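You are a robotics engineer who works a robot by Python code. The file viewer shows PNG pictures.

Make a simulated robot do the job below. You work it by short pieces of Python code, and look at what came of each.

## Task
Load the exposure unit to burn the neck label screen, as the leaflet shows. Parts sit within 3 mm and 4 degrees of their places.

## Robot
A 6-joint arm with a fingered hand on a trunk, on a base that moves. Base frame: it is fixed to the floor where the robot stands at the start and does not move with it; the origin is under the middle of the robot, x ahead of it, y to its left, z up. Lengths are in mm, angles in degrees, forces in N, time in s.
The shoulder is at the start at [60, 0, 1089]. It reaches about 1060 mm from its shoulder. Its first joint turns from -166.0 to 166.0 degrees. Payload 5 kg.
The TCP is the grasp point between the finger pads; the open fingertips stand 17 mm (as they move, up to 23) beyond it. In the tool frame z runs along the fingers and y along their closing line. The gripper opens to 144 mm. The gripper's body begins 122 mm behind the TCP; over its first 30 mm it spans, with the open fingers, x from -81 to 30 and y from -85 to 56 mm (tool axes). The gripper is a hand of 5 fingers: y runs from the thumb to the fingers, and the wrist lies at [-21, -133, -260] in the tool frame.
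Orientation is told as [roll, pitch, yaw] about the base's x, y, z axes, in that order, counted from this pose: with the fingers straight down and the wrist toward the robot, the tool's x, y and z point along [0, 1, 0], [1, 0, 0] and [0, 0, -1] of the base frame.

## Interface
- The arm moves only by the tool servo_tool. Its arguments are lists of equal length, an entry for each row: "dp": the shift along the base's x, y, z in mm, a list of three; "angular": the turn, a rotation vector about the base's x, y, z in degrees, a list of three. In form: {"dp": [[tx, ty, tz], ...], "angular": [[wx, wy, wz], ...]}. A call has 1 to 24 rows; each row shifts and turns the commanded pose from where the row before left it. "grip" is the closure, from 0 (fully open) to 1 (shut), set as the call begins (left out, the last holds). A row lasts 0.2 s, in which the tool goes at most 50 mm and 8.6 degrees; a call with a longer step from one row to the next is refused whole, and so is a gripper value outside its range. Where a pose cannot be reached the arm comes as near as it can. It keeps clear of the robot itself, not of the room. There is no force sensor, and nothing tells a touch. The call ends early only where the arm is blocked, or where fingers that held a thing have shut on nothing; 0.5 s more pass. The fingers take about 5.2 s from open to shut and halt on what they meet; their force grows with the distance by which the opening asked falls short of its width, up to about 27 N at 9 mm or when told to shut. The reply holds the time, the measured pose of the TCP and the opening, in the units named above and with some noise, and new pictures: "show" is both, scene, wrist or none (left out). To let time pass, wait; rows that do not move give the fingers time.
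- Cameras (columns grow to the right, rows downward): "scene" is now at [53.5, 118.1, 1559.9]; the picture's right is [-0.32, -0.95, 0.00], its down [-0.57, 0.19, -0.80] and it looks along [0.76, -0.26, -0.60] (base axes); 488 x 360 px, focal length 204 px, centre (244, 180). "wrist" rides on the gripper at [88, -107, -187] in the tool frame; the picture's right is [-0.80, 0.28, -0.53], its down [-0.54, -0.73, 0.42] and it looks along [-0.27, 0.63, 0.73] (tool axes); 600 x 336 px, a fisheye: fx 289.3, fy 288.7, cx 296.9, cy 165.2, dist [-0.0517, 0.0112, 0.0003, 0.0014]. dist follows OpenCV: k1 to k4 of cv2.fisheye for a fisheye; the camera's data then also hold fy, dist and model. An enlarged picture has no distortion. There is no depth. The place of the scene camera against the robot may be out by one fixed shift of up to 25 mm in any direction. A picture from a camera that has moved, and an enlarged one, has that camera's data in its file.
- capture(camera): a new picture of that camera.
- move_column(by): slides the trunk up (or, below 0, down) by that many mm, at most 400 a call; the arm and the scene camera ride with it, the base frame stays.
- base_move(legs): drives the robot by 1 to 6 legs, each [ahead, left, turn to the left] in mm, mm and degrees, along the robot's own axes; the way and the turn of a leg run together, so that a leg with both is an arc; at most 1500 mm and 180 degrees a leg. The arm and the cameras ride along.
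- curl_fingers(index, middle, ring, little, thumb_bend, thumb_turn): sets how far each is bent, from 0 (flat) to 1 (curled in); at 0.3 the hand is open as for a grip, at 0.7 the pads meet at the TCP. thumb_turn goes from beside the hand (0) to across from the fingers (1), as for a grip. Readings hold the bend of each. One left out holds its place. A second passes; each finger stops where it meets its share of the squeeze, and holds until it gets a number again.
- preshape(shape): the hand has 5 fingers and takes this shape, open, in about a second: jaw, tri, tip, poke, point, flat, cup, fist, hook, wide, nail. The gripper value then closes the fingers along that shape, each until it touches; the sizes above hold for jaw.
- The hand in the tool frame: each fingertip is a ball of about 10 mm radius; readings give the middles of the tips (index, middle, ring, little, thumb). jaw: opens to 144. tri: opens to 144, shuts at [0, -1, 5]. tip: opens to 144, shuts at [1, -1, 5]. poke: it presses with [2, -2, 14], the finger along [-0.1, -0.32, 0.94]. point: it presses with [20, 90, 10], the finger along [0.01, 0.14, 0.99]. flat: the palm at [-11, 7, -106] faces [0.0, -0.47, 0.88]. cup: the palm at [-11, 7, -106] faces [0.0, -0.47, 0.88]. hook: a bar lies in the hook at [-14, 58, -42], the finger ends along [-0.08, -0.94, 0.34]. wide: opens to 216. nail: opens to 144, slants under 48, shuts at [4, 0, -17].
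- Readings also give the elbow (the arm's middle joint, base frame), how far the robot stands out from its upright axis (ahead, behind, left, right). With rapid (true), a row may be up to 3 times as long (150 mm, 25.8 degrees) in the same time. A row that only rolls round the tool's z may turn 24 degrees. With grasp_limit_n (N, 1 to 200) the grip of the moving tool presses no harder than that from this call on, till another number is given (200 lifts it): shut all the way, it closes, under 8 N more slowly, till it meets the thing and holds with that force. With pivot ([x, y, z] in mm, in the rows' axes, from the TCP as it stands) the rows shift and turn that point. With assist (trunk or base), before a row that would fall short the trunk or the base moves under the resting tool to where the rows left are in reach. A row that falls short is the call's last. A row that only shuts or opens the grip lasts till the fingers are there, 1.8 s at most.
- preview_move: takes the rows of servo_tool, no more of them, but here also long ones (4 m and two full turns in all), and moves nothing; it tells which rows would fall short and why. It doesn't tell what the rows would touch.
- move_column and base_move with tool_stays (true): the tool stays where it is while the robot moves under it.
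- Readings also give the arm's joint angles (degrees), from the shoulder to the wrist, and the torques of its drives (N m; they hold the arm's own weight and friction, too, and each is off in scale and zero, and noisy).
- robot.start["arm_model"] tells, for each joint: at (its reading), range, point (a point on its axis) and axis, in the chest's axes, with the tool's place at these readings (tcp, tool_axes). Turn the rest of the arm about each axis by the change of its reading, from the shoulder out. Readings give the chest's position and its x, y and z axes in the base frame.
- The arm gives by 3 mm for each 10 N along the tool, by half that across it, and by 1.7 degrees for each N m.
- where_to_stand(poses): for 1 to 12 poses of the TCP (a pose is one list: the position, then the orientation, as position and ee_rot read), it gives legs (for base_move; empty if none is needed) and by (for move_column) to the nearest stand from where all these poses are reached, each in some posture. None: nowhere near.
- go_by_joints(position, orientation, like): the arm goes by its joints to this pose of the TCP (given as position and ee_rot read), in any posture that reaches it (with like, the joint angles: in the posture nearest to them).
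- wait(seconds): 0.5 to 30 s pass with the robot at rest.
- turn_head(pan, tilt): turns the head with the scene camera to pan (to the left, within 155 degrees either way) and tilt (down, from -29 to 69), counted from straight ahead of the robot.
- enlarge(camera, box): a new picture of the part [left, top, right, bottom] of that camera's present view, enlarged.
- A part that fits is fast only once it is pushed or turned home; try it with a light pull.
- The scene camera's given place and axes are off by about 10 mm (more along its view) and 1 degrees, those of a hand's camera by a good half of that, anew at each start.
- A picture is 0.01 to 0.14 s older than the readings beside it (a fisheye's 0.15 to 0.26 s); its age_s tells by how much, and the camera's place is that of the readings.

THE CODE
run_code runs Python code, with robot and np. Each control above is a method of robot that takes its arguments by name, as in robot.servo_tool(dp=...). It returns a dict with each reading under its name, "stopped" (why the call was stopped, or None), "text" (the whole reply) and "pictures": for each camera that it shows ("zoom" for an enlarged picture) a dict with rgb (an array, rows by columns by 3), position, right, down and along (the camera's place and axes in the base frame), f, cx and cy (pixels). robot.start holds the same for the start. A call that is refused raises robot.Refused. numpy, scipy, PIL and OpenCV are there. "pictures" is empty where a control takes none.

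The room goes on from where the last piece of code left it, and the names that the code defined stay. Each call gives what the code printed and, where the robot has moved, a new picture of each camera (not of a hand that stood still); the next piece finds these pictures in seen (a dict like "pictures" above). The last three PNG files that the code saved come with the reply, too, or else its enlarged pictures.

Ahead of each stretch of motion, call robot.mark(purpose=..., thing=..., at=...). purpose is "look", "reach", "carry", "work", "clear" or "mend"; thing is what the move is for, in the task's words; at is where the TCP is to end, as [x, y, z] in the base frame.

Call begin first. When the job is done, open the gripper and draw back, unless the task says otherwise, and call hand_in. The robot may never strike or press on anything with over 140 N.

Request:
begin()

```text
The code runs in /workdir/runs/start0.
t: 0.0
position: [537.7, 15.7, 1193.2]
ee_rot: [0.0, 0.1, 0.0]
width: 143.8
shape: jaw
bend: [0.3, 0.3, 0.3, 0.3, 0.3, 0.97]
fingertips: [[8.7, 81.2, 5.2], [-15.9, 82.5, 5.1], [-39.8, 82.2, -0.1], [-60.8, 79.8, -26.2], [1.0, -82.3, 2.8]]
joint angles: [1.0, -17.2, 0.0, 110.3, -14.8, 58.3, -16.9]
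joint torques: [0.48, -13.09, 0.38, -16.94, 0.07, -1.97, -0.02]
elbow: [-8.9, -1.0, 1437.7]
trunk travel left (down, up): [-498.0, 92.0]
robot x, y, heading: [2.0, -0.5, 0.3]
stands out: [646.0, 319.0, 319.0, 319.0]
chest position: [0.2, 0.5, 1087.5]
chest axes: [[1.0, 0.0, -0.0004], [0.0, 1.0, -0.0004], [0.0004, 0.0004, 1.0]]
head pan, tilt: [-18.7, 36.7]
at 0 s; pictures: scene, wrist
```

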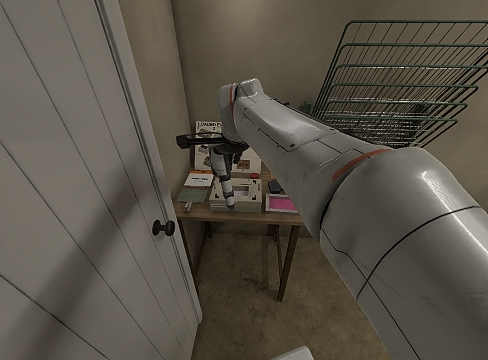

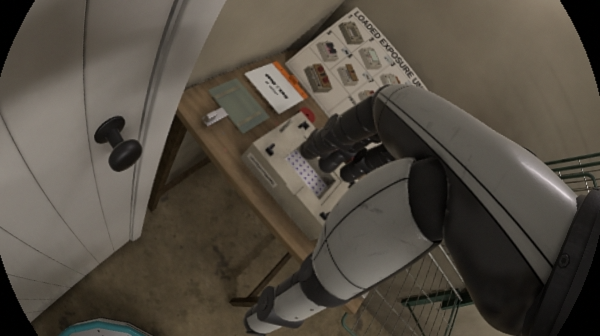

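```python
print(robot.start.keys())
print(robot.start['arm_model'])
for k,v in robot.start['pictures'].items():
    print(k,{a:b for a,b in v.items() if a!='rgb'})
r=robot.enlarge(camera='scene',box=[170,110,320,230])
r=robot.enlarge(camera='wrist',box=[280,0,440,130])
r=robot.enlarge(camera='wrist',box=[180,50,360,220])
```

```text
dict_keys(['stopped', 'text', 't', 'position', 'ee_rot', 'width', 'shape', 'bend', 'fingertips', 'joint angles', 'joint torques', 'elbow', 'trunk travel left (down, up)', 'robot x, y, heading', 'stands out', 'chest position', 'chest axes', 'head pan, tilt', 'pictures', 'arm_model'])
{'at': [1.04, -17.19, 0.0, 110.32, -14.76, 58.28, -16.94], 'range': [[-164.0, 164.0], [-84.0, 118.0], [0.0, 0.0], [2.0, 147.0], [-164.0, 164.0], [-164.0, 164.0], [-172.0, 172.0]], 'point': [[59.6, -0.4, -171.4], [59.6, -0.4, 0.3], [28.2, 0.1, 101.6], [-7.7, 0.6, 349.7], [125.5, -1.8, 381.7], [404.0, -6.8, 366.6], [446.2, -6.8, 310.7]], 'axis': [[0.0004, 0.0004, -1.0], [0.0181, 0.9998, 0.0004], [0.0, 0.0, 0.0], [0.0181, 0.9998, 0.0004], [0.9984, -0.018, -0.0542], [0.5025, 0.8285, -0.2471], [0.6022, 0.0004, -0.7984]], 'slides': [False, False, False, False, False, False, False], 'tcp': [537.5, 14.6, 106.5], 'tool_axes': [[-0.0001, 1.0, 0.0004], [1.0, 0.0001, 0.0005], [0.0005, 0.0004, -1.0]]}
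scene {'position': array([  53.5,  118.1, 1559.9]), 'right': array([-3.213e-01, -9.470e-01,  5.000e-04]), 'down': array([-0.5663,  0.1917, -0.8016]), 'along': array([ 0.759 , -0.2579, -0.5979]), 'f': 203.8, 'cx': 244.0, 'cy': 180.0, 'age_s': 0.082}
wrist {'position': array([ 430.8,  102.3, 1382.3]), 'right': array([ 0.2835, -0.7958,  0.5352]), 'down': array([-0.7253, -0.5431, -0.4232]), 'along': array([ 0.6274, -0.2682, -0.7311]), 'f': 289.3, 'cx': 296.9, 'cy': 165.2, 'fy': 288.7, 'dist': array([-0.0517,  0.0112,  0.0003,  0.0014]), 'model': 'fisheye', 'age_s': 0.219}
at 0 s; pictures: 002_zoom.png, 003_zoom.png, 004_zoom.png
```

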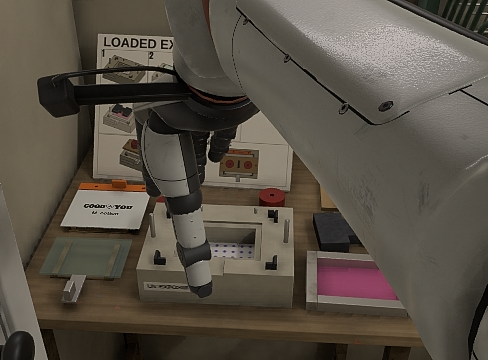

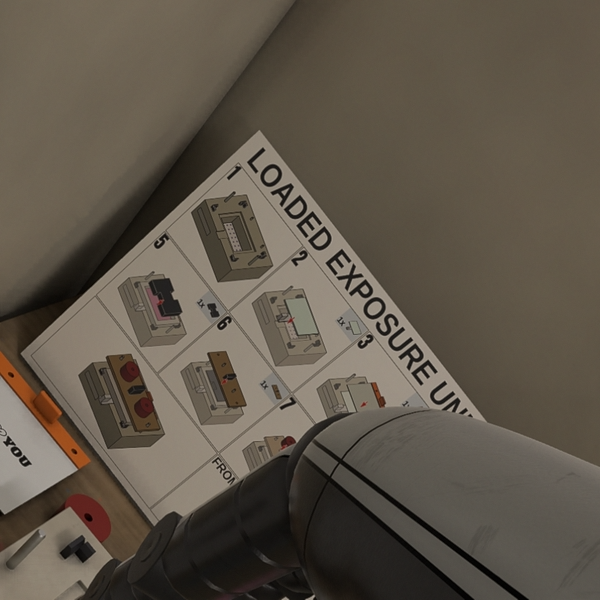

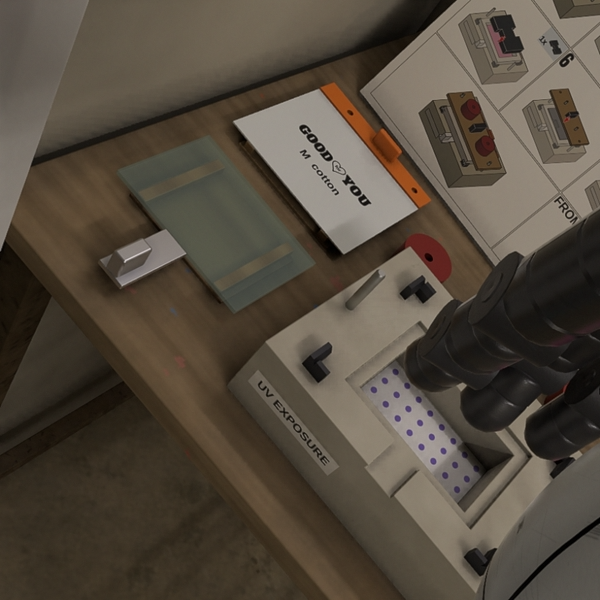

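```python
import cv2, pickle
from PIL import Image
from scipy.spatial.transform import Rotation as Rot
np.set_printoptions(precision=2,suppress=True)
Z={}
def zoom(cam,box,name=None,save=True,scale=2):
    r=robot.enlarge(camera=cam,box=box); p=r['pictures']['zoom']
    if name:
        Z[name]=p
        if save:
            im=Image.fromarray(p['rgb']); im=im.resize((im.width*scale,im.height*scale),Image.LANCZOS); im.save(name+'.png')
    return p
def ray(p,u,v):
    if p.get('model')=='fisheye':
        K=np.array([[p['f'],0,p['cx']],[0,p['fy'],p['cy']],[0,0,1]])
        xy=cv2.fisheye.undistortPoints(np.array([[[u,v]]],float),K,np.array(p['dist']))[0,0]
    else: xy=((u-p['cx'])/p['f'],(v-p['cy'])/p.get('fy',p['f']))
    d=p['along']+xy[0]*p['right']+xy[1]*p['down']
    return np.array(p['position'],float),d/np.linalg.norm(d)
def onz(p,u,v,z):
    o,d=ray(p,u,v); return o+d*(z-o[2])/d[2]
def proj(p,X):
    d=np.array(X,float)-p['position']; c=np.array([d@p['right'],d@p['down'],d@p['along']])
    if p.get('model')=='fisheye':
        K=np.array([[p['f'],0,p['cx']],[0,p['fy'],p['cy']],[0,0,1]])
        return cv2.fisheye.distortPoints(np.array([[c[:2]/c[2]]]),K,np.array(p['dist']))[0,0]
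    return np.array([p['cx']+p['f']*c[0]/c[2],p['cy']+p.get('fy',p['f'])*c[1]/c[2]])
def tri(*obs):
    A=np.zeros((3,3));b=np.zeros(3);R=[ray(*o) for o in obs]
    for o,d in R:
        M=np.eye(3)-np.outer(d,d);A+=M;b+=M@o
    X=np.linalg.solve(A,b)
    return X,[round(float(np.linalg.norm(np.cross(X-o,d))),1) for o,d in R]
p=zoom('scene',[176,160,257,220],'s0');print({a:b for a,b in p.items() if a!='rgb'},p['rgb'].shape)
p=zoom('scene',[230,160,311,220],'s1')
p=zoom('wrist',[180,50,360,220],'w0');print({a:b for a,b in p.items() if a!='rgb'},p['rgb'].shape)
```

```text
{'position': array([  53.5,  118.1, 1559.9]), 'right': array([-0.32, -0.95,  0.  ]), 'down': array([-0.57,  0.19, -0.8 ]), 'along': array([ 0.76, -0.26, -0.6 ]), 'f': 1222.6, 'cx': 409.0, 'cy': 120.0, 'age_s': 0.082} (360, 488, 3)
{'position': array([ 430.8,  102.3, 1382.3]), 'right': array([ 0.28, -0.8 ,  0.54]), 'down': array([-0.73, -0.54, -0.42]), 'along': array([ 0.63, -0.27, -0.73]), 'f': 856.3, 'cx': 396.5, 'cy': 407.5, 'age_s': 0.219} (600, 600, 3)
at 0 s; pictures: s0.png, s1.png, w0.png
```

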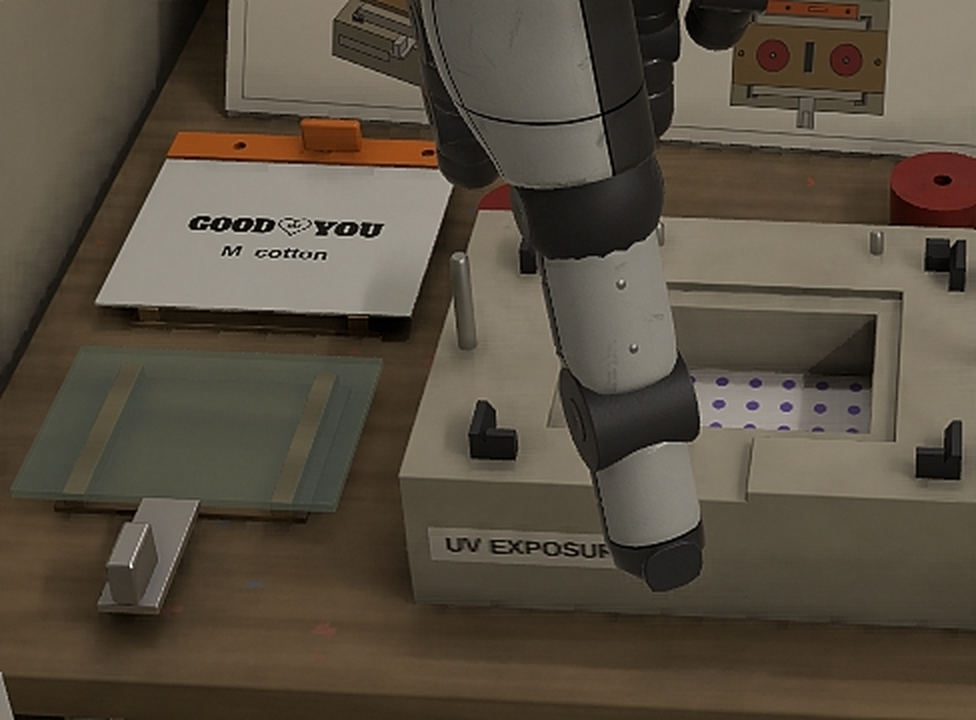

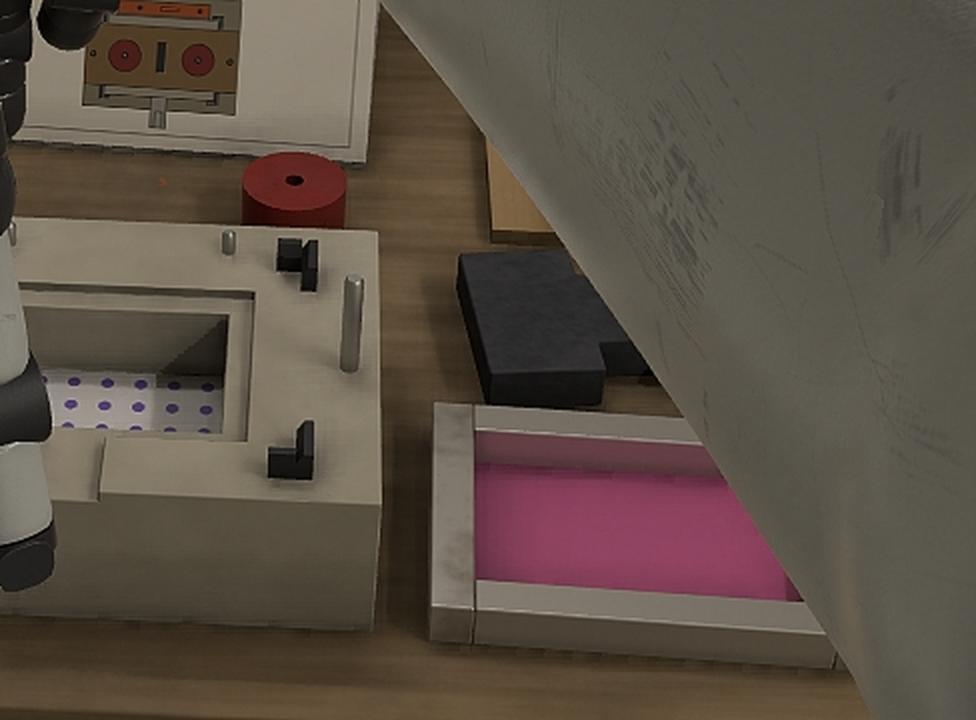

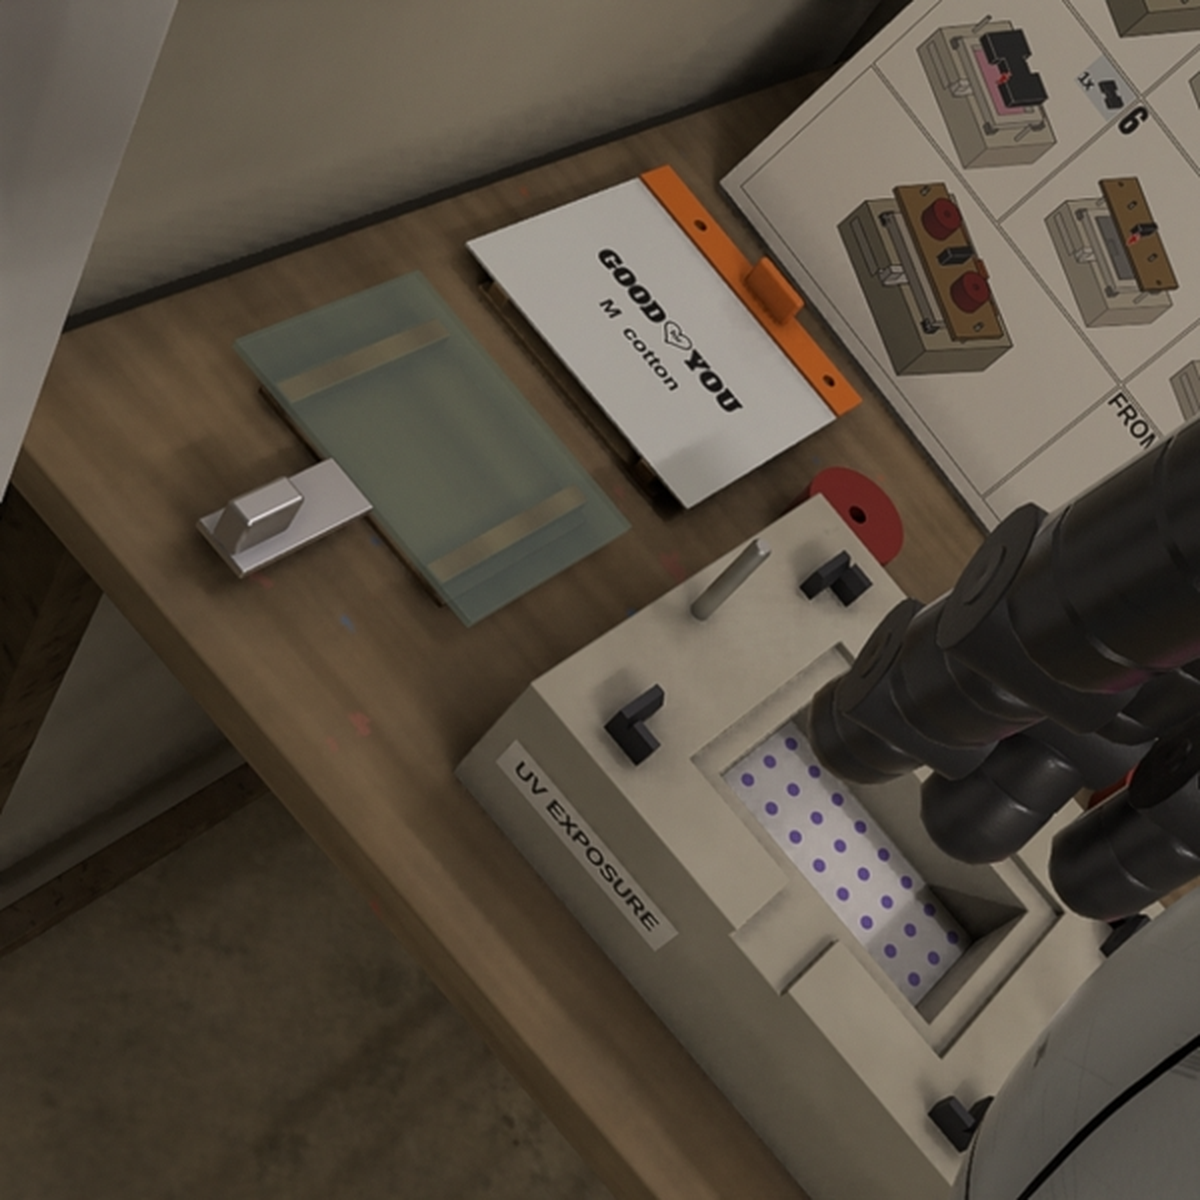

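```python
def T(*obs,s=2): return tri(*[(Z[n],u/s,v/s) for n,u,v in obs])
pts={'glassFL':((13,495),(236,341)),'glassBL':((81,346),(417,272)),'glassBR':((383,358),(630,525)),'glassFR':((335,509),(471,625)),
'filmFL':((95,303),(466,243)),'filmFR':((412,316),(688,508)),'hole1':((240,146),(700,225)),'hole2':((428,153),(828,381)),
'unitFL':((399,477),(532,683)),'unitFLb':((414,602),(456,773)),'dowLtop':((459,256),(763,546)),'dowLbot':((467,346),(699,613)),'spot':((324,629),(360,722)),'blue':((254,583),(346,622)),'tabFR':((159,608),(241,572)),'tabFL':((98,605),(197,522))}
for k,(a,b) in pts.items(): print(k,T(('s0',*a),('w0',*b)))
p=zoom('wrist',[320,10,390,75],'l0')
p=zoom('wrist',[295,35,365,100],'l1')
p=zoom('scene',[190,115,271,175],'l2')
```

```text
glassFL (array([1029.6 ,  212.35,  737.44]), [5.5, 5.5])
glassBL (array([1182.8 ,  171.81,  703.35]), [5.6, 5.6])
glassBR (array([1148.86,    4.64,  676.4 ]), [2.2, 2.2])
glassFR (array([979.73,  55.44, 723.99]), [2.1, 2.1])
filmFL (array([1263.2 ,  162.98,  672.06]), [6.7, 6.7])
filmFR (array([1219.48,  -24.32,  647.5 ]), [3.7, 3.7])
hole1 (array([1826.3 ,   36.68,  386.86]), [4.3, 4.3])
hole2 (array([1527.57,  -89.3 ,  554.2 ]), [7.3, 7.3])
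unitFL (array([906.36,  27.89, 801.76]), [3.8, 3.8])
unitFLb (array([890.22,  29.92, 737.42]), [4.3, 4.3])
dowLtop (array([1032.29,  -30.58,  827.84]), [6.2, 6.2])
dowLbot (array([1016.84,  -27.39,  782.01]), [5.9, 5.9])
spot (array([886.71,  75.35, 736.14]), [1.8, 1.8])
blue (array([935.04, 103.13, 728.87]), [0.3, 0.3])
tabFR (array([904.99, 149.12, 755.62]), [1.8, 1.8])
tabFL (array([909.56, 175.08, 761.78]), [1.9, 1.9])
at 0 s; pictures: l0.png, l1.png, l2.png
```

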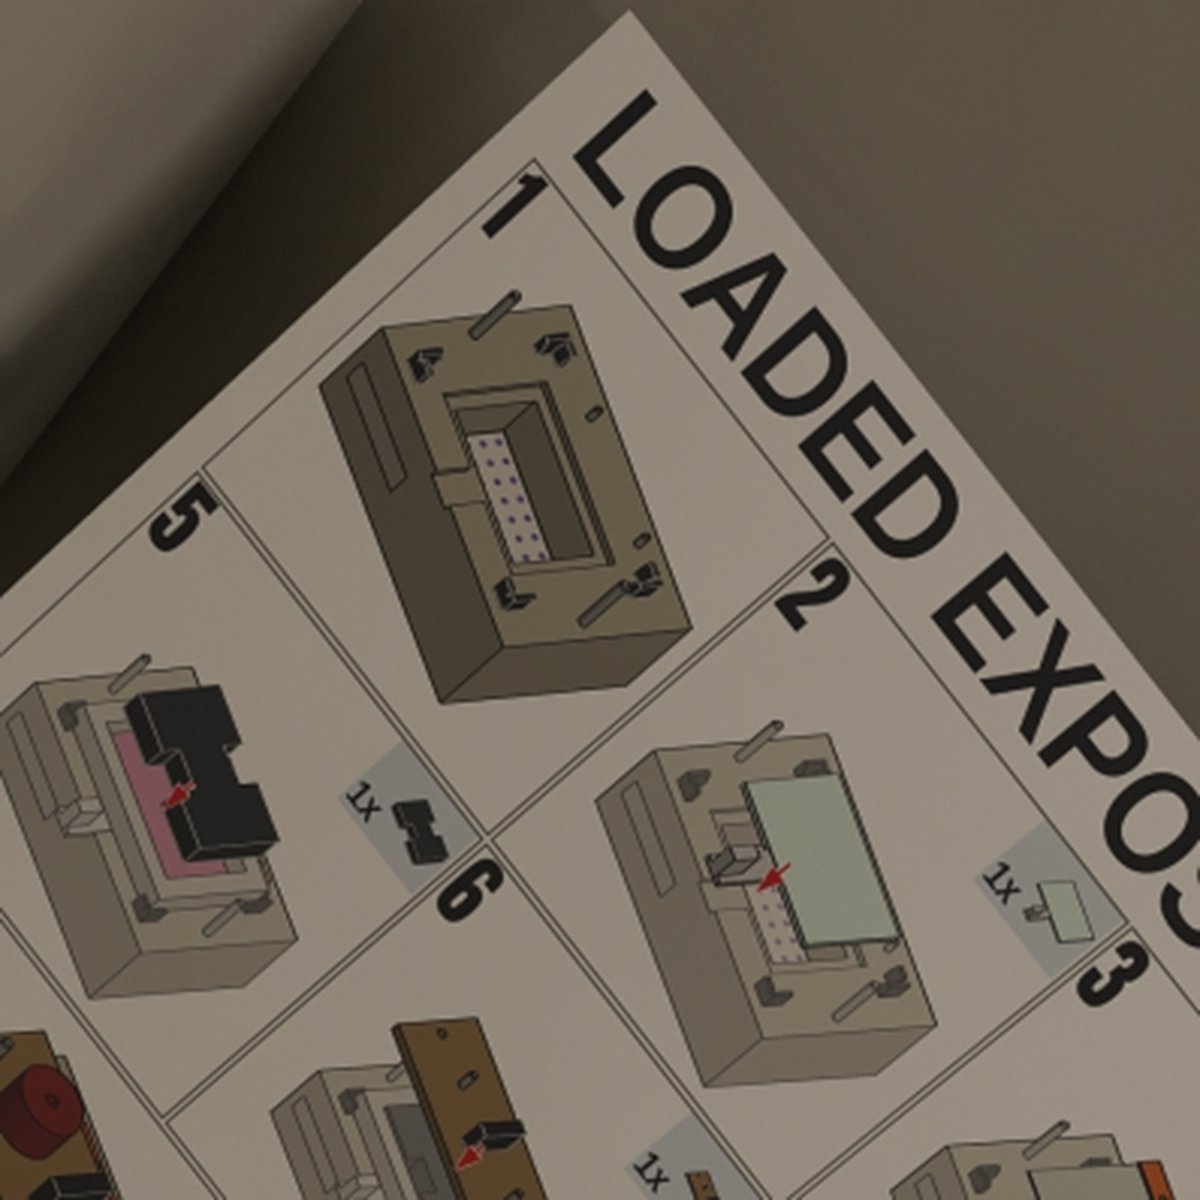

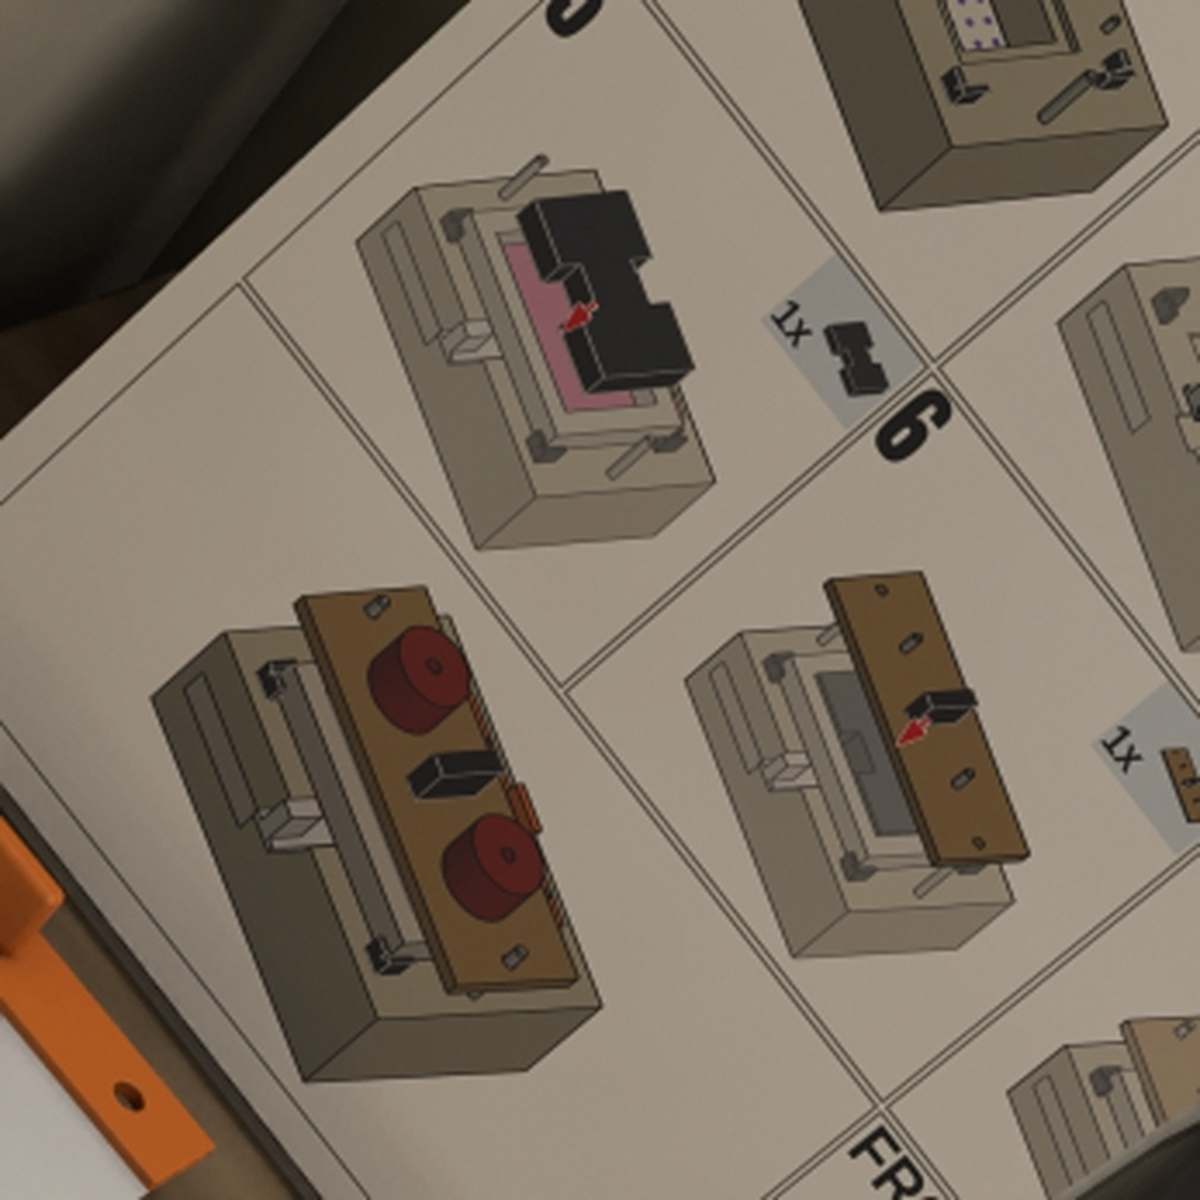

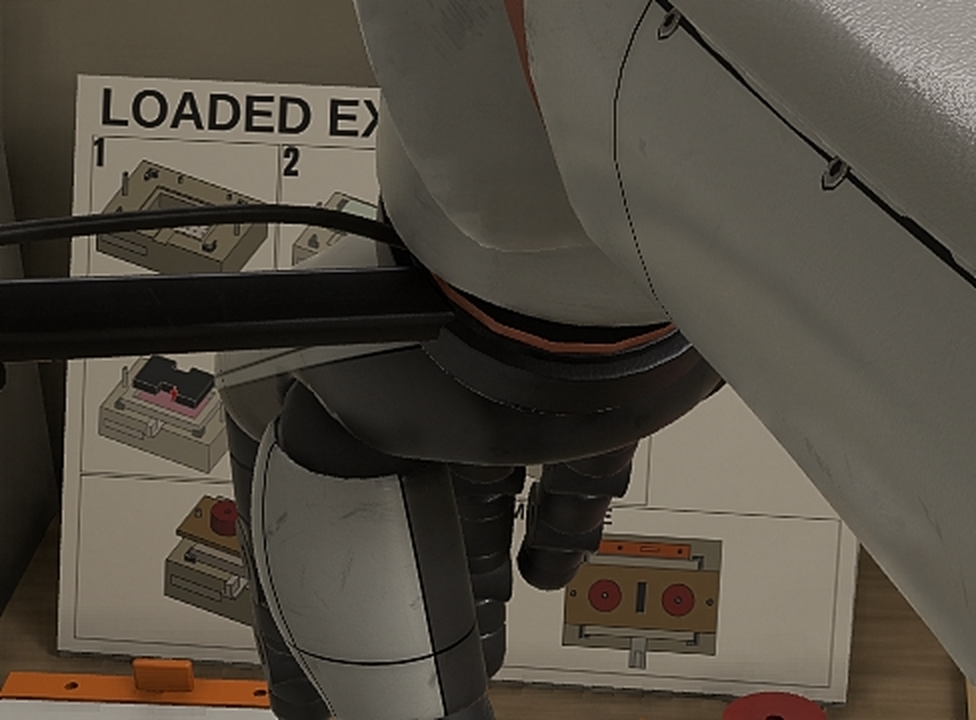

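```python
S=robot.start['pictures']['scene'];W=robot.start['pictures']['wrist']
Z['S0']=S;Z['W0']=W
p=zoom('scene',[140,190,370,360],'f0')
Image.fromarray(W['rgb']).resize((1500,840),Image.LANCZOS).save('Wfull.png')
Image.fromarray(S['rgb']).resize((1464,1080),Image.LANCZOS).save('Sfull.png')
for k,(a,b) in pts.items(): print(k,onz(Z['s0'],a[0]/2,a[1]/2,750),onz(Z['w0'],b[0]/2,b[1]/2,750))
```

```text
glassFL [1010.8   205.85  750.  ] [1021.3   215.39  750.  ]
glassBL [1117.44  163.97  750.  ] [1134.52  171.97  750.  ]
glassBR [1056.96   16.11  750.  ] [1074.54   12.85  750.  ]
glassFR [950.72  59.38 750.  ] [958.19  55.31 750.  ]
filmFL [1152.32  153.51  750.  ] [1176.02  161.83  750.  ]
filmFR [1086.84   -5.03  750.  ] [1110.87   -9.86  750.  ]
hole1 [1276.8    58.96  750.  ] [1317.83   63.31  750.  ]
hole2 [1234.51  -43.58  750.  ] [1273.63  -49.18  750.  ]
unitFL [963.47  25.75 750.  ] [949.66  17.14 750.  ]
unitFLb [876.5   35.54 750.  ] [881.96  27.07 750.  ]
dowLtop [1130.92  -39.81  750.  ] [1121.6  -56.2  750. ]
dowLbot [1052.65  -27.38  750.  ] [1051.38  -40.49  750.  ]
spot [872.66  77.82 750.  ] [876.94  74.18 750.  ]
blue [912.66 103.76 750.  ] [918.71 102.85 750.  ]
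tabFR [910.38 147.6  750.  ] [909.72 151.29 750.  ]
tabFL [921.37 174.03 750.  ] [919.33 178.38 750.  ]
at 0 s; pictures: f0.png, Wfull.png, Sfull.png
```

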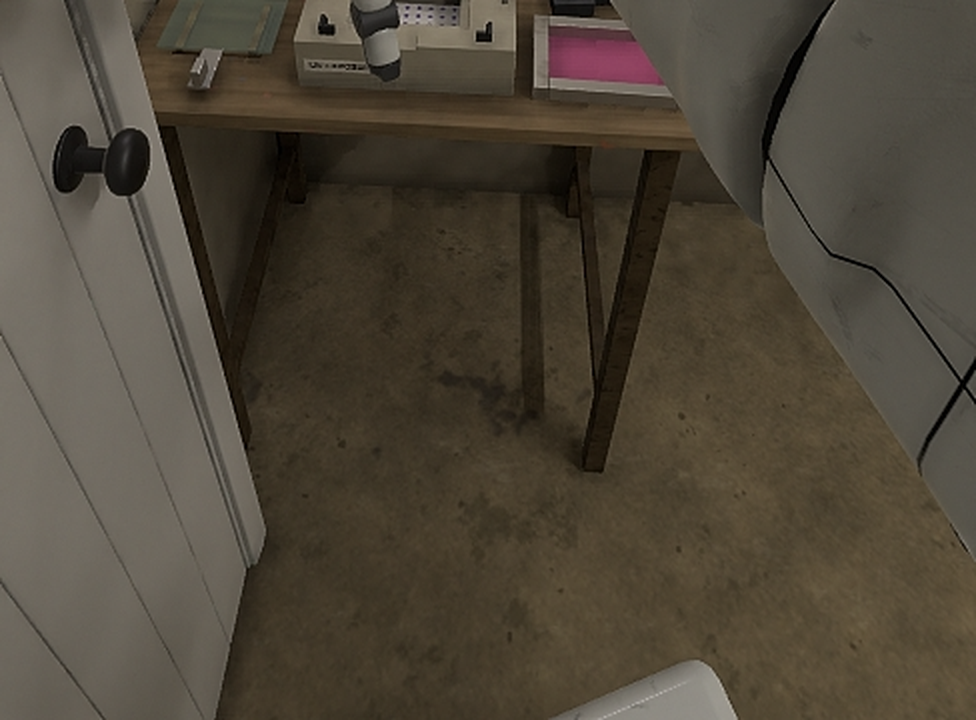

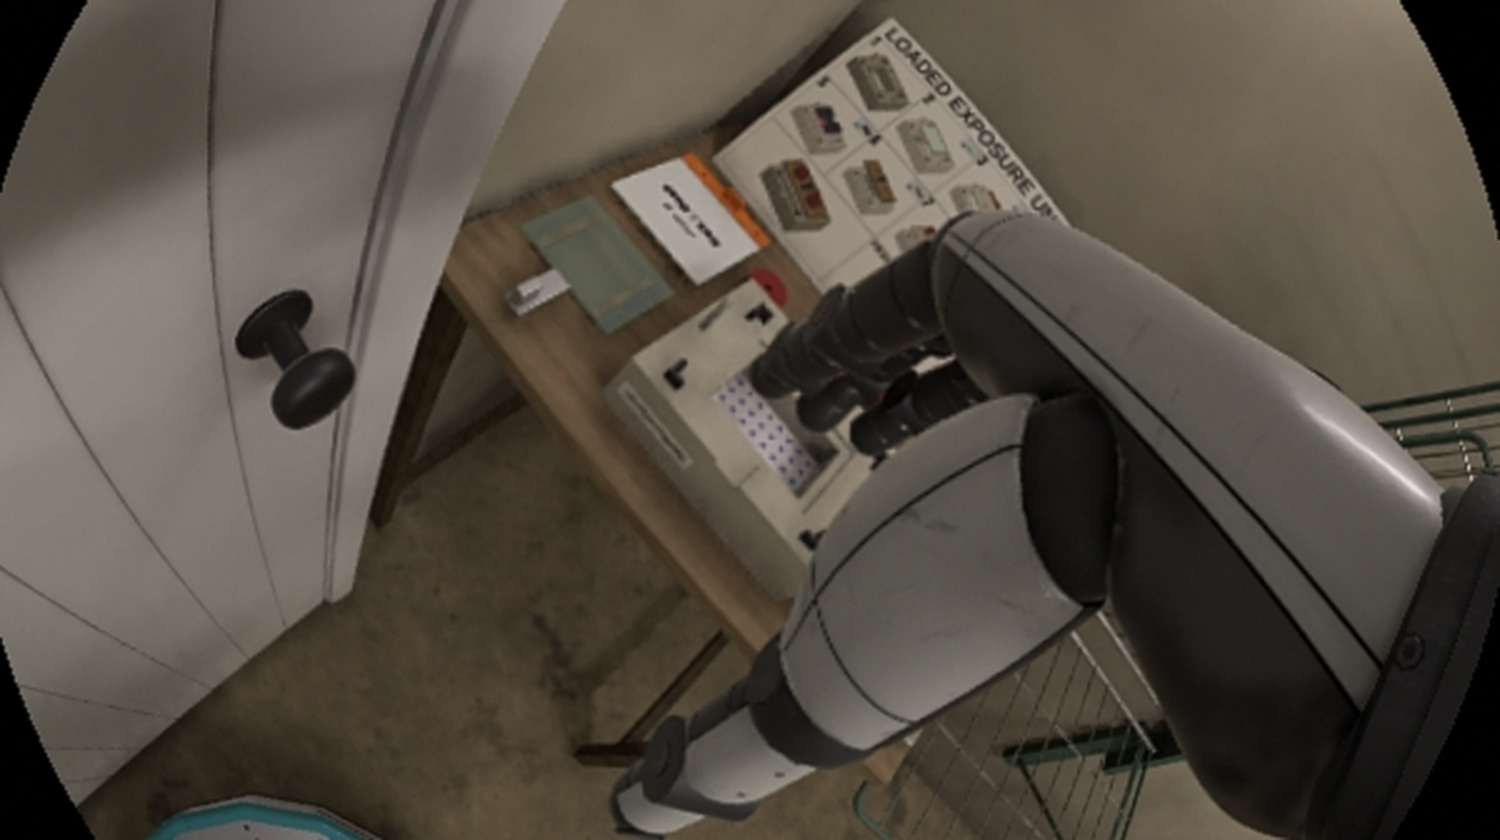

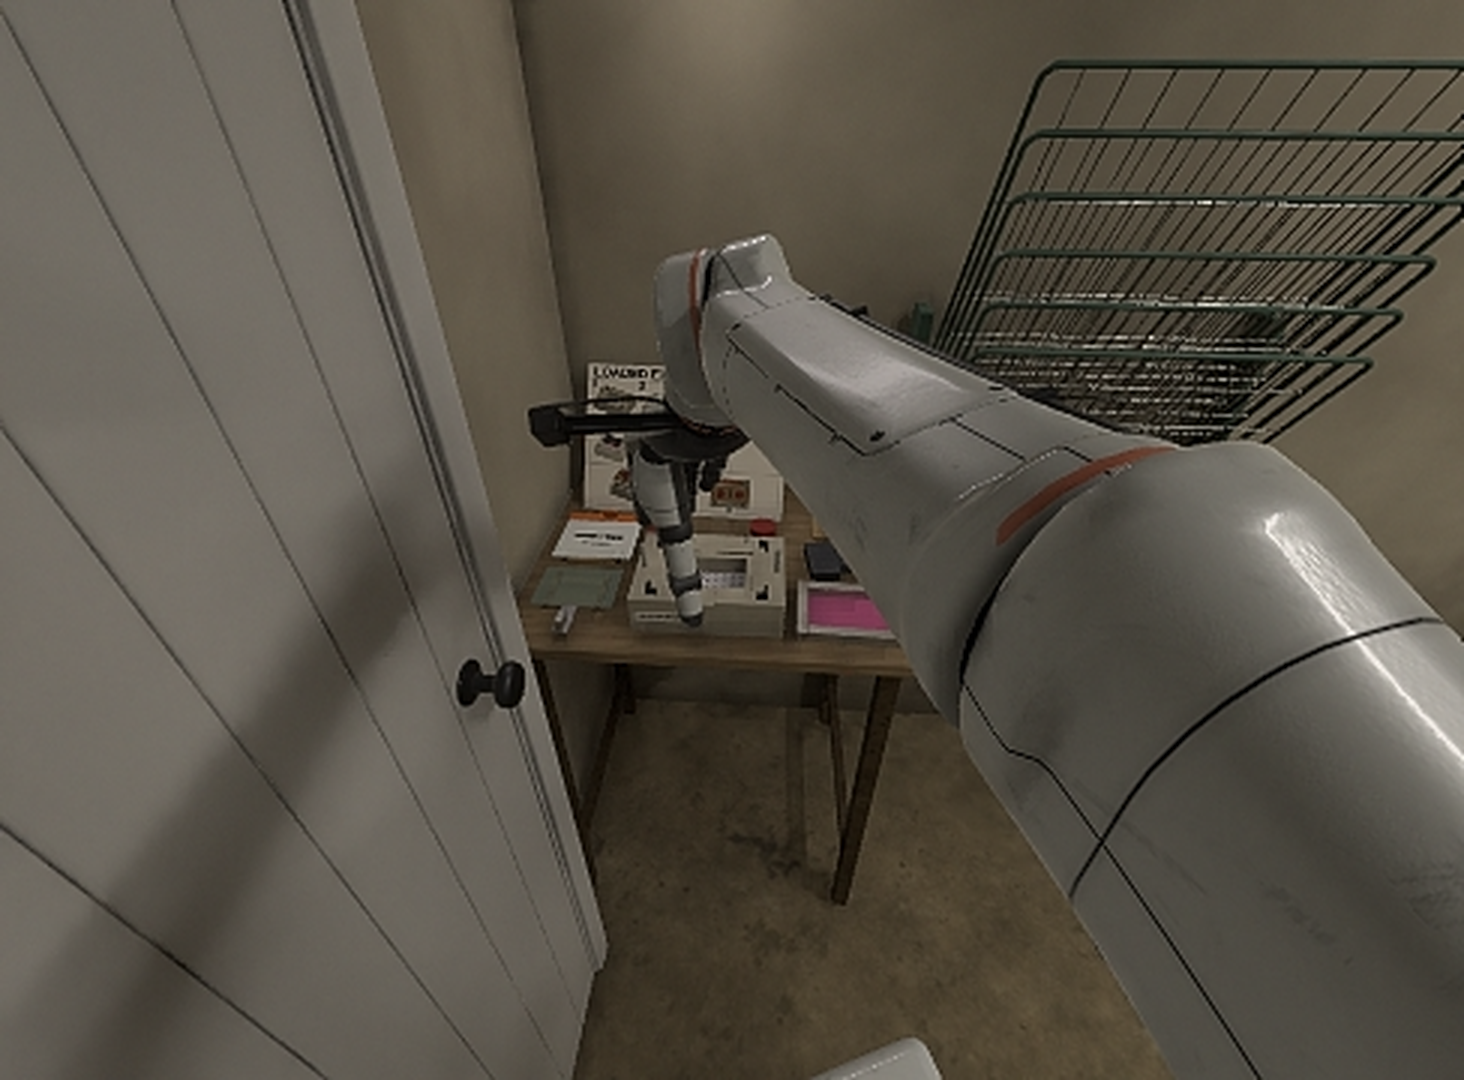

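```python
f0=Z['f0']
for k,(u,v) in {'frame':(266,535),'frame2':(258,565),'door':(247,568),'door2':(214,718),'legFR':(593,470),'legBR':(572,217),'legBL':(298,202),'legFL':(248,447),'wall1':(310,184),'wall2':(735,205)}.items(): print(k,onz(f0,u/2,v/2,0))
for k,(u,v) in {'edgeL':(155,112),'edgeR':(692,138)}.items(): print(k,onz(f0,u/2,v/2,740))
for k,(u,v) in {'legFR':(583,757),'legFL':(378,528),'frame':(352,588),'door':(325,601),'door2':(80,805),'rackfoot':(1008,755)}.items(): print('W',k,onz(W,u/2.5,v/2.5,0))
print('tableFR',onz(W,890/2.5,782/2.5,740))
print('knob',tri((f0,127/2,161/2),(W,313/2.5,388/2.5)))
print('legFR',tri((f0,593/2,470/2),(W,580/2.5,757/2.5)))
s1=Z['s1']
for k,(u,v,z) in {'unitFR':(381,504,810),'unitBR':(378,231,810),'unitFRb':(374,628,740),'scrFL':(430,604,760),'scrBL':(434,403,760),'foamFL':(490,373,760),'boardFL':(491,232,750),'wR':(294,180,775)}.items(): print(k,onz(s1,u/2,v/2,z))
```

```text
frame [666.02 204.51   0.  ]
frame2 [628.91 223.16   0.  ]
door [630.38 239.96   0.  ]
door2 [465.73 310.1    0.  ]
legFR [ 585.67 -332.89    0.  ]
legBR [1058.06 -520.89    0.  ]
legBL [1286.33   30.64   -0.  ]
legFL [809.09 211.52   0.  ]
wall1 [1326.01   -4.3     0.  ]
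wall2 [ 972.16 -871.76    0.  ]
edgeL [898.64 218.36 740.  ]
edgeR [ 639.86 -409.87  740.  ]
W legFR [ 645.84 -356.97    0.  ]
W legFL [850.69 208.08   0.  ]
W frame [717.07 192.69   0.  ]
W door [664.53 225.73   0.  ]
W door2 [ 25.18 468.95   0.  ]
W rackfoot [ 1084.69 -1606.81     0.  ]
tableFR [ 635.61 -476.47  740.  ]
knob (array([603.19, 215.83, 977.2 ]), [0.2, 0.2])
legFR (array([ 680.53, -423.9 , -265.54]), [14.0, 14.0])
unitFR [ 787.76 -231.34  810.  ]
unitBR [ 978.42 -309.42  810.  ]
unitFRb [ 779.86 -228.48  740.  ]
scrFL [ 767.92 -250.03  760.  ]
scrBL [ 896.73 -308.53  760.  ]
foamFL [ 909.16 -345.06  760.  ]
boardFL [1031.39 -402.84  750.  ]
wR [1080.57 -303.57  775.  ]
at 0 s; pictures: none, as the robot has not moved
```

```python
import time
SH={}
def axes(p):
    M=np.array([p['right'],p['down'],p['along']]).T
    U,_,Vt=np.linalg.svd(M); return U@Vt
def shoot(cam,name,box=None):
    r=robot.capture(camera=cam); full=r['pictures'][cam]
    tiles=[]
    if cam=='scene':
        box=box or [0,0,488,360]; w,h,ov=81,60,4
    else:
        box=box or [50,0,500,336]; w,h,ov=90,90,14
    nx=max(1,int(np.ceil((box[2]-box[0]-ov)/(w-ov))));ny=max(1,int(np.ceil((box[3]-box[1]-ov)/(h-ov))))
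    for y in np.linspace(box[1],box[3]-h,ny):
        for x in np.linspace(box[0],box[2]-w,nx):
            x0,y0=int(round(x)),int(round(y))
            try: tiles.append(robot.enlarge(camera=cam,box=[x0,y0,x0+w,y0+h])['pictures']['zoom'])
            except robot.Refused as e: print('ref',x0,y0,e)
    SH[name]=dict(cam=cam,full=full,tiles=tiles,R0=axes(full),o0=np.array(full['position'],float),read={k:v for k,v in r.items() if k!='pictures'})
    SH[name]['R']=SH[name]['R0'].copy();SH[name]['o']=SH[name]['o0'].copy()
    return SH[name]
t0=time.time()
s=shoot('scene','S0');print(time.time()-t0,len(s['tiles']),s['read'])
w=shoot('wrist','W0');print(time.time()-t0,len(w['tiles']))
print([ (t['f'],t['cx'],t['cy']) for t in w['tiles']][:14])
print(np.std([t['position'] for t in w['tiles']],0),np.std([t['along'] for t in w['tiles']],0)*1000)
Image.fromarray(w['tiles'][8]['rgb']).save('a.png')
```

```text
44.07199668884277 49 {'stopped': None, 'text': 'taken', 'taken': ''}
90.78619956970215 30
[(672.6, 1025.9, 746.1), (1131.1, 953.1, 907.5), (1389.8, 633.5, 971.7), (1488.7, 213.4, 998.2), (1307.2, -173.5, 952.1), (950.0, -406.8, 845.6), (851.1, 1122.6, 557.0), (1333.2, 1004.8, 628.6), (1705.7, 674.8, 677.7), (1779.4, 205.7, 681.0), (1584.9, -227.5, 662.8), (1149.4, -478.5, 602.3), (963.6, 1191.2, 286.0), (1453.1, 1041.3, 282.7)]
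[0. 0. 0.] [0. 0. 0.]
at 0 s; pictures: a.png
```

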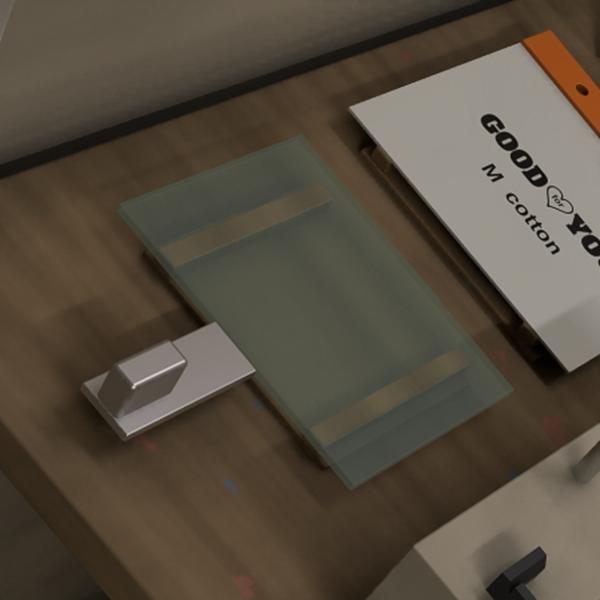

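```python
from PIL import ImageDraw
def sample(sh,D):
    # D: HxWx3 directions in camera frame
    x=D[...,0]/np.maximum(D[...,2],1e-6);y=D[...,1]/np.maximum(D[...,2],1e-6)
    f=sh['full']
    if f.get('model')=='fisheye':
        r=np.hypot(D[...,0],D[...,1]);th=np.arctan2(r,D[...,2]);k=f['dist'];td=th*(1+k[0]*th**2+k[1]*th**4+k[2]*th**6+k[3]*th**8)
        mx=f['cx']+f['f']*td*D[...,0]/np.maximum(r,1e-9);my=f['cy']+f['fy']*td*D[...,1]/np.maximum(r,1e-9)
    else: mx=f['cx']+f['f']*x;my=f['cy']+f['f']*y
    out=cv2.remap(f['rgb'],(mx-.5).astype('f4'),(my-.5).astype('f4'),cv2.INTER_CUBIC)
    best=np.zeros(x.shape)
    for t in sh['tiles']:
        H,Wd=t['rgb'].shape[:2]
        mx=t['cx']+t['f']*x;my=t['cy']+t['f']*y
        m=np.minimum(np.minimum(mx,Wd-mx),np.minimum(my,H-my))
        sc=np.where(m>2,t['f']+m,0);ok=sc>best
        if ok.any():
            im=cv2.remap(t['rgb'],(mx-.5).astype('f4'),(my-.5).astype('f4'),cv2.INTER_CUBIC,borderMode=cv2.BORDER_REPLICATE)
            out[ok]=im[ok];best[ok]=sc[ok]
    return out
V={}
def camdir(sh,u,v):
    o,d=ray(sh['full'],u,v);return sh['R0'].T@d
def view(vn,name,px=None,X=None,f=1500,size=(1200,900),up=(0,0,1),gam=0.75,save=True):
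    sh=SH[name]
    z=camdir(sh,*px) if X is None else sh['R'].T@(np.array(X,float)-sh['o'])
    z=z/np.linalg.norm(z)
    upc=np.array([0,-1.,0]) if up is None else sh['R'].T@np.array(up,float)
    x=np.cross(z,upc);x/=np.linalg.norm(x);y=np.cross(z,x);Q=np.array([x,y,z]).T
    uu,vv=np.meshgrid(np.arange(size[0])+.5-size[0]/2,np.arange(size[1])+.5-size[1]/2)
    D=np.stack([uu/f,vv/f,np.ones_like(uu)],-1)@Q.T
    im=sample(sh,D); im=(255*(im/255.)**gam).astype('u1')
    V[vn]=dict(shot=name,Q=Q,f=f,size=size,rgb=im)
    if save: Image.fromarray(im).save(vn+'.png')
    return V[vn]
def vdir(vn,u,v):
    w=V[vn];d=w['Q']@np.array([(u-w['size'][0]/2)/w['f'],(v-w['size'][1]/2)/w['f'],1]);return d/np.linalg.norm(d)
def vray(vn,u,v):
    sh=SH[V[vn]['shot']];return sh['o'],sh['R']@vdir(vn,u,v)
def vz(vn,u,v,z):
    o,d=vray(vn,u,v);return o+d*(z-o[2])/d[2]
def vproj(vn,X):
    w=V[vn];sh=SH[w['shot']];c=((np.array(X,float)-sh['o'])@sh['R'])@w['Q']
    return np.stack([w['size'][0]/2+w['f']*c[...,0]/c[...,2],w['size'][1]/2+w['f']*c[...,1]/c[...,2]],-1)
view('vs','S0',px=(244,180),f=611,size=(1464,1080),up=None,save=False)
view('vw','W0',px=(230,150),f=700,size=(1200,1000),up=None,save=False)
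from scipy.optimize import least_squares
def manh(vn,yaw0=-22.4,minlen=50):
    g=cv2.cvtColor(V[vn]['rgb'],cv2.COLOR_RGB2GRAY)
    L=cv2.createLineSegmentDetector().detect(g)[0][:,0]+.5
    L=L[np.hypot(L[:,0]-L[:,2],L[:,1]-L[:,3])>minlen]
    ln=np.hypot(L[:,0]-L[:,2],L[:,1]-L[:,3])
    N=np.array([np.cross(vray(vn,*l[:2])[1],vray(vn,*l[2:])[1]) for l in L]);N/=np.linalg.norm(N,axis=1)[:,None]
    x=np.array([0,0,np.radians(yaw0)])
    for th in (2.5,1.2,.6,.4):
        A=Rot.from_euler('xyz',x).as_matrix();E=np.abs(N@A);k=E.argmin(1);ok=E.min(1)<np.radians(th)
        x=least_squares(lambda x:((N@Rot.from_euler('xyz',x).as_matrix())[np.arange(len(N)),k]*ln)[ok],x,loss='soft_l1',f_scale=.3).x
    im=V[vn]['rgb'].copy()
    for l,kk in zip(L[ok],k[ok]): cv2.line(im,tuple(int(a) for a in l[:2]),tuple(int(a) for a in l[2:]),[(255,0,0),(0,255,0),(0,0,255)][kk],1)
    Image.fromarray(im).save(vn+'_m.png')
    return np.degrees(x),np.bincount(k[ok])
print(manh('vs'),manh('vw'))
```

```text
(array([  0.16,   1.  , -22.24]), array([10, 26, 31])) (array([  0.13,  -0.18, -21.01]), array([30, 17, 24]))
at 0 s; pictures: vs_m.png, vw_m.png
```

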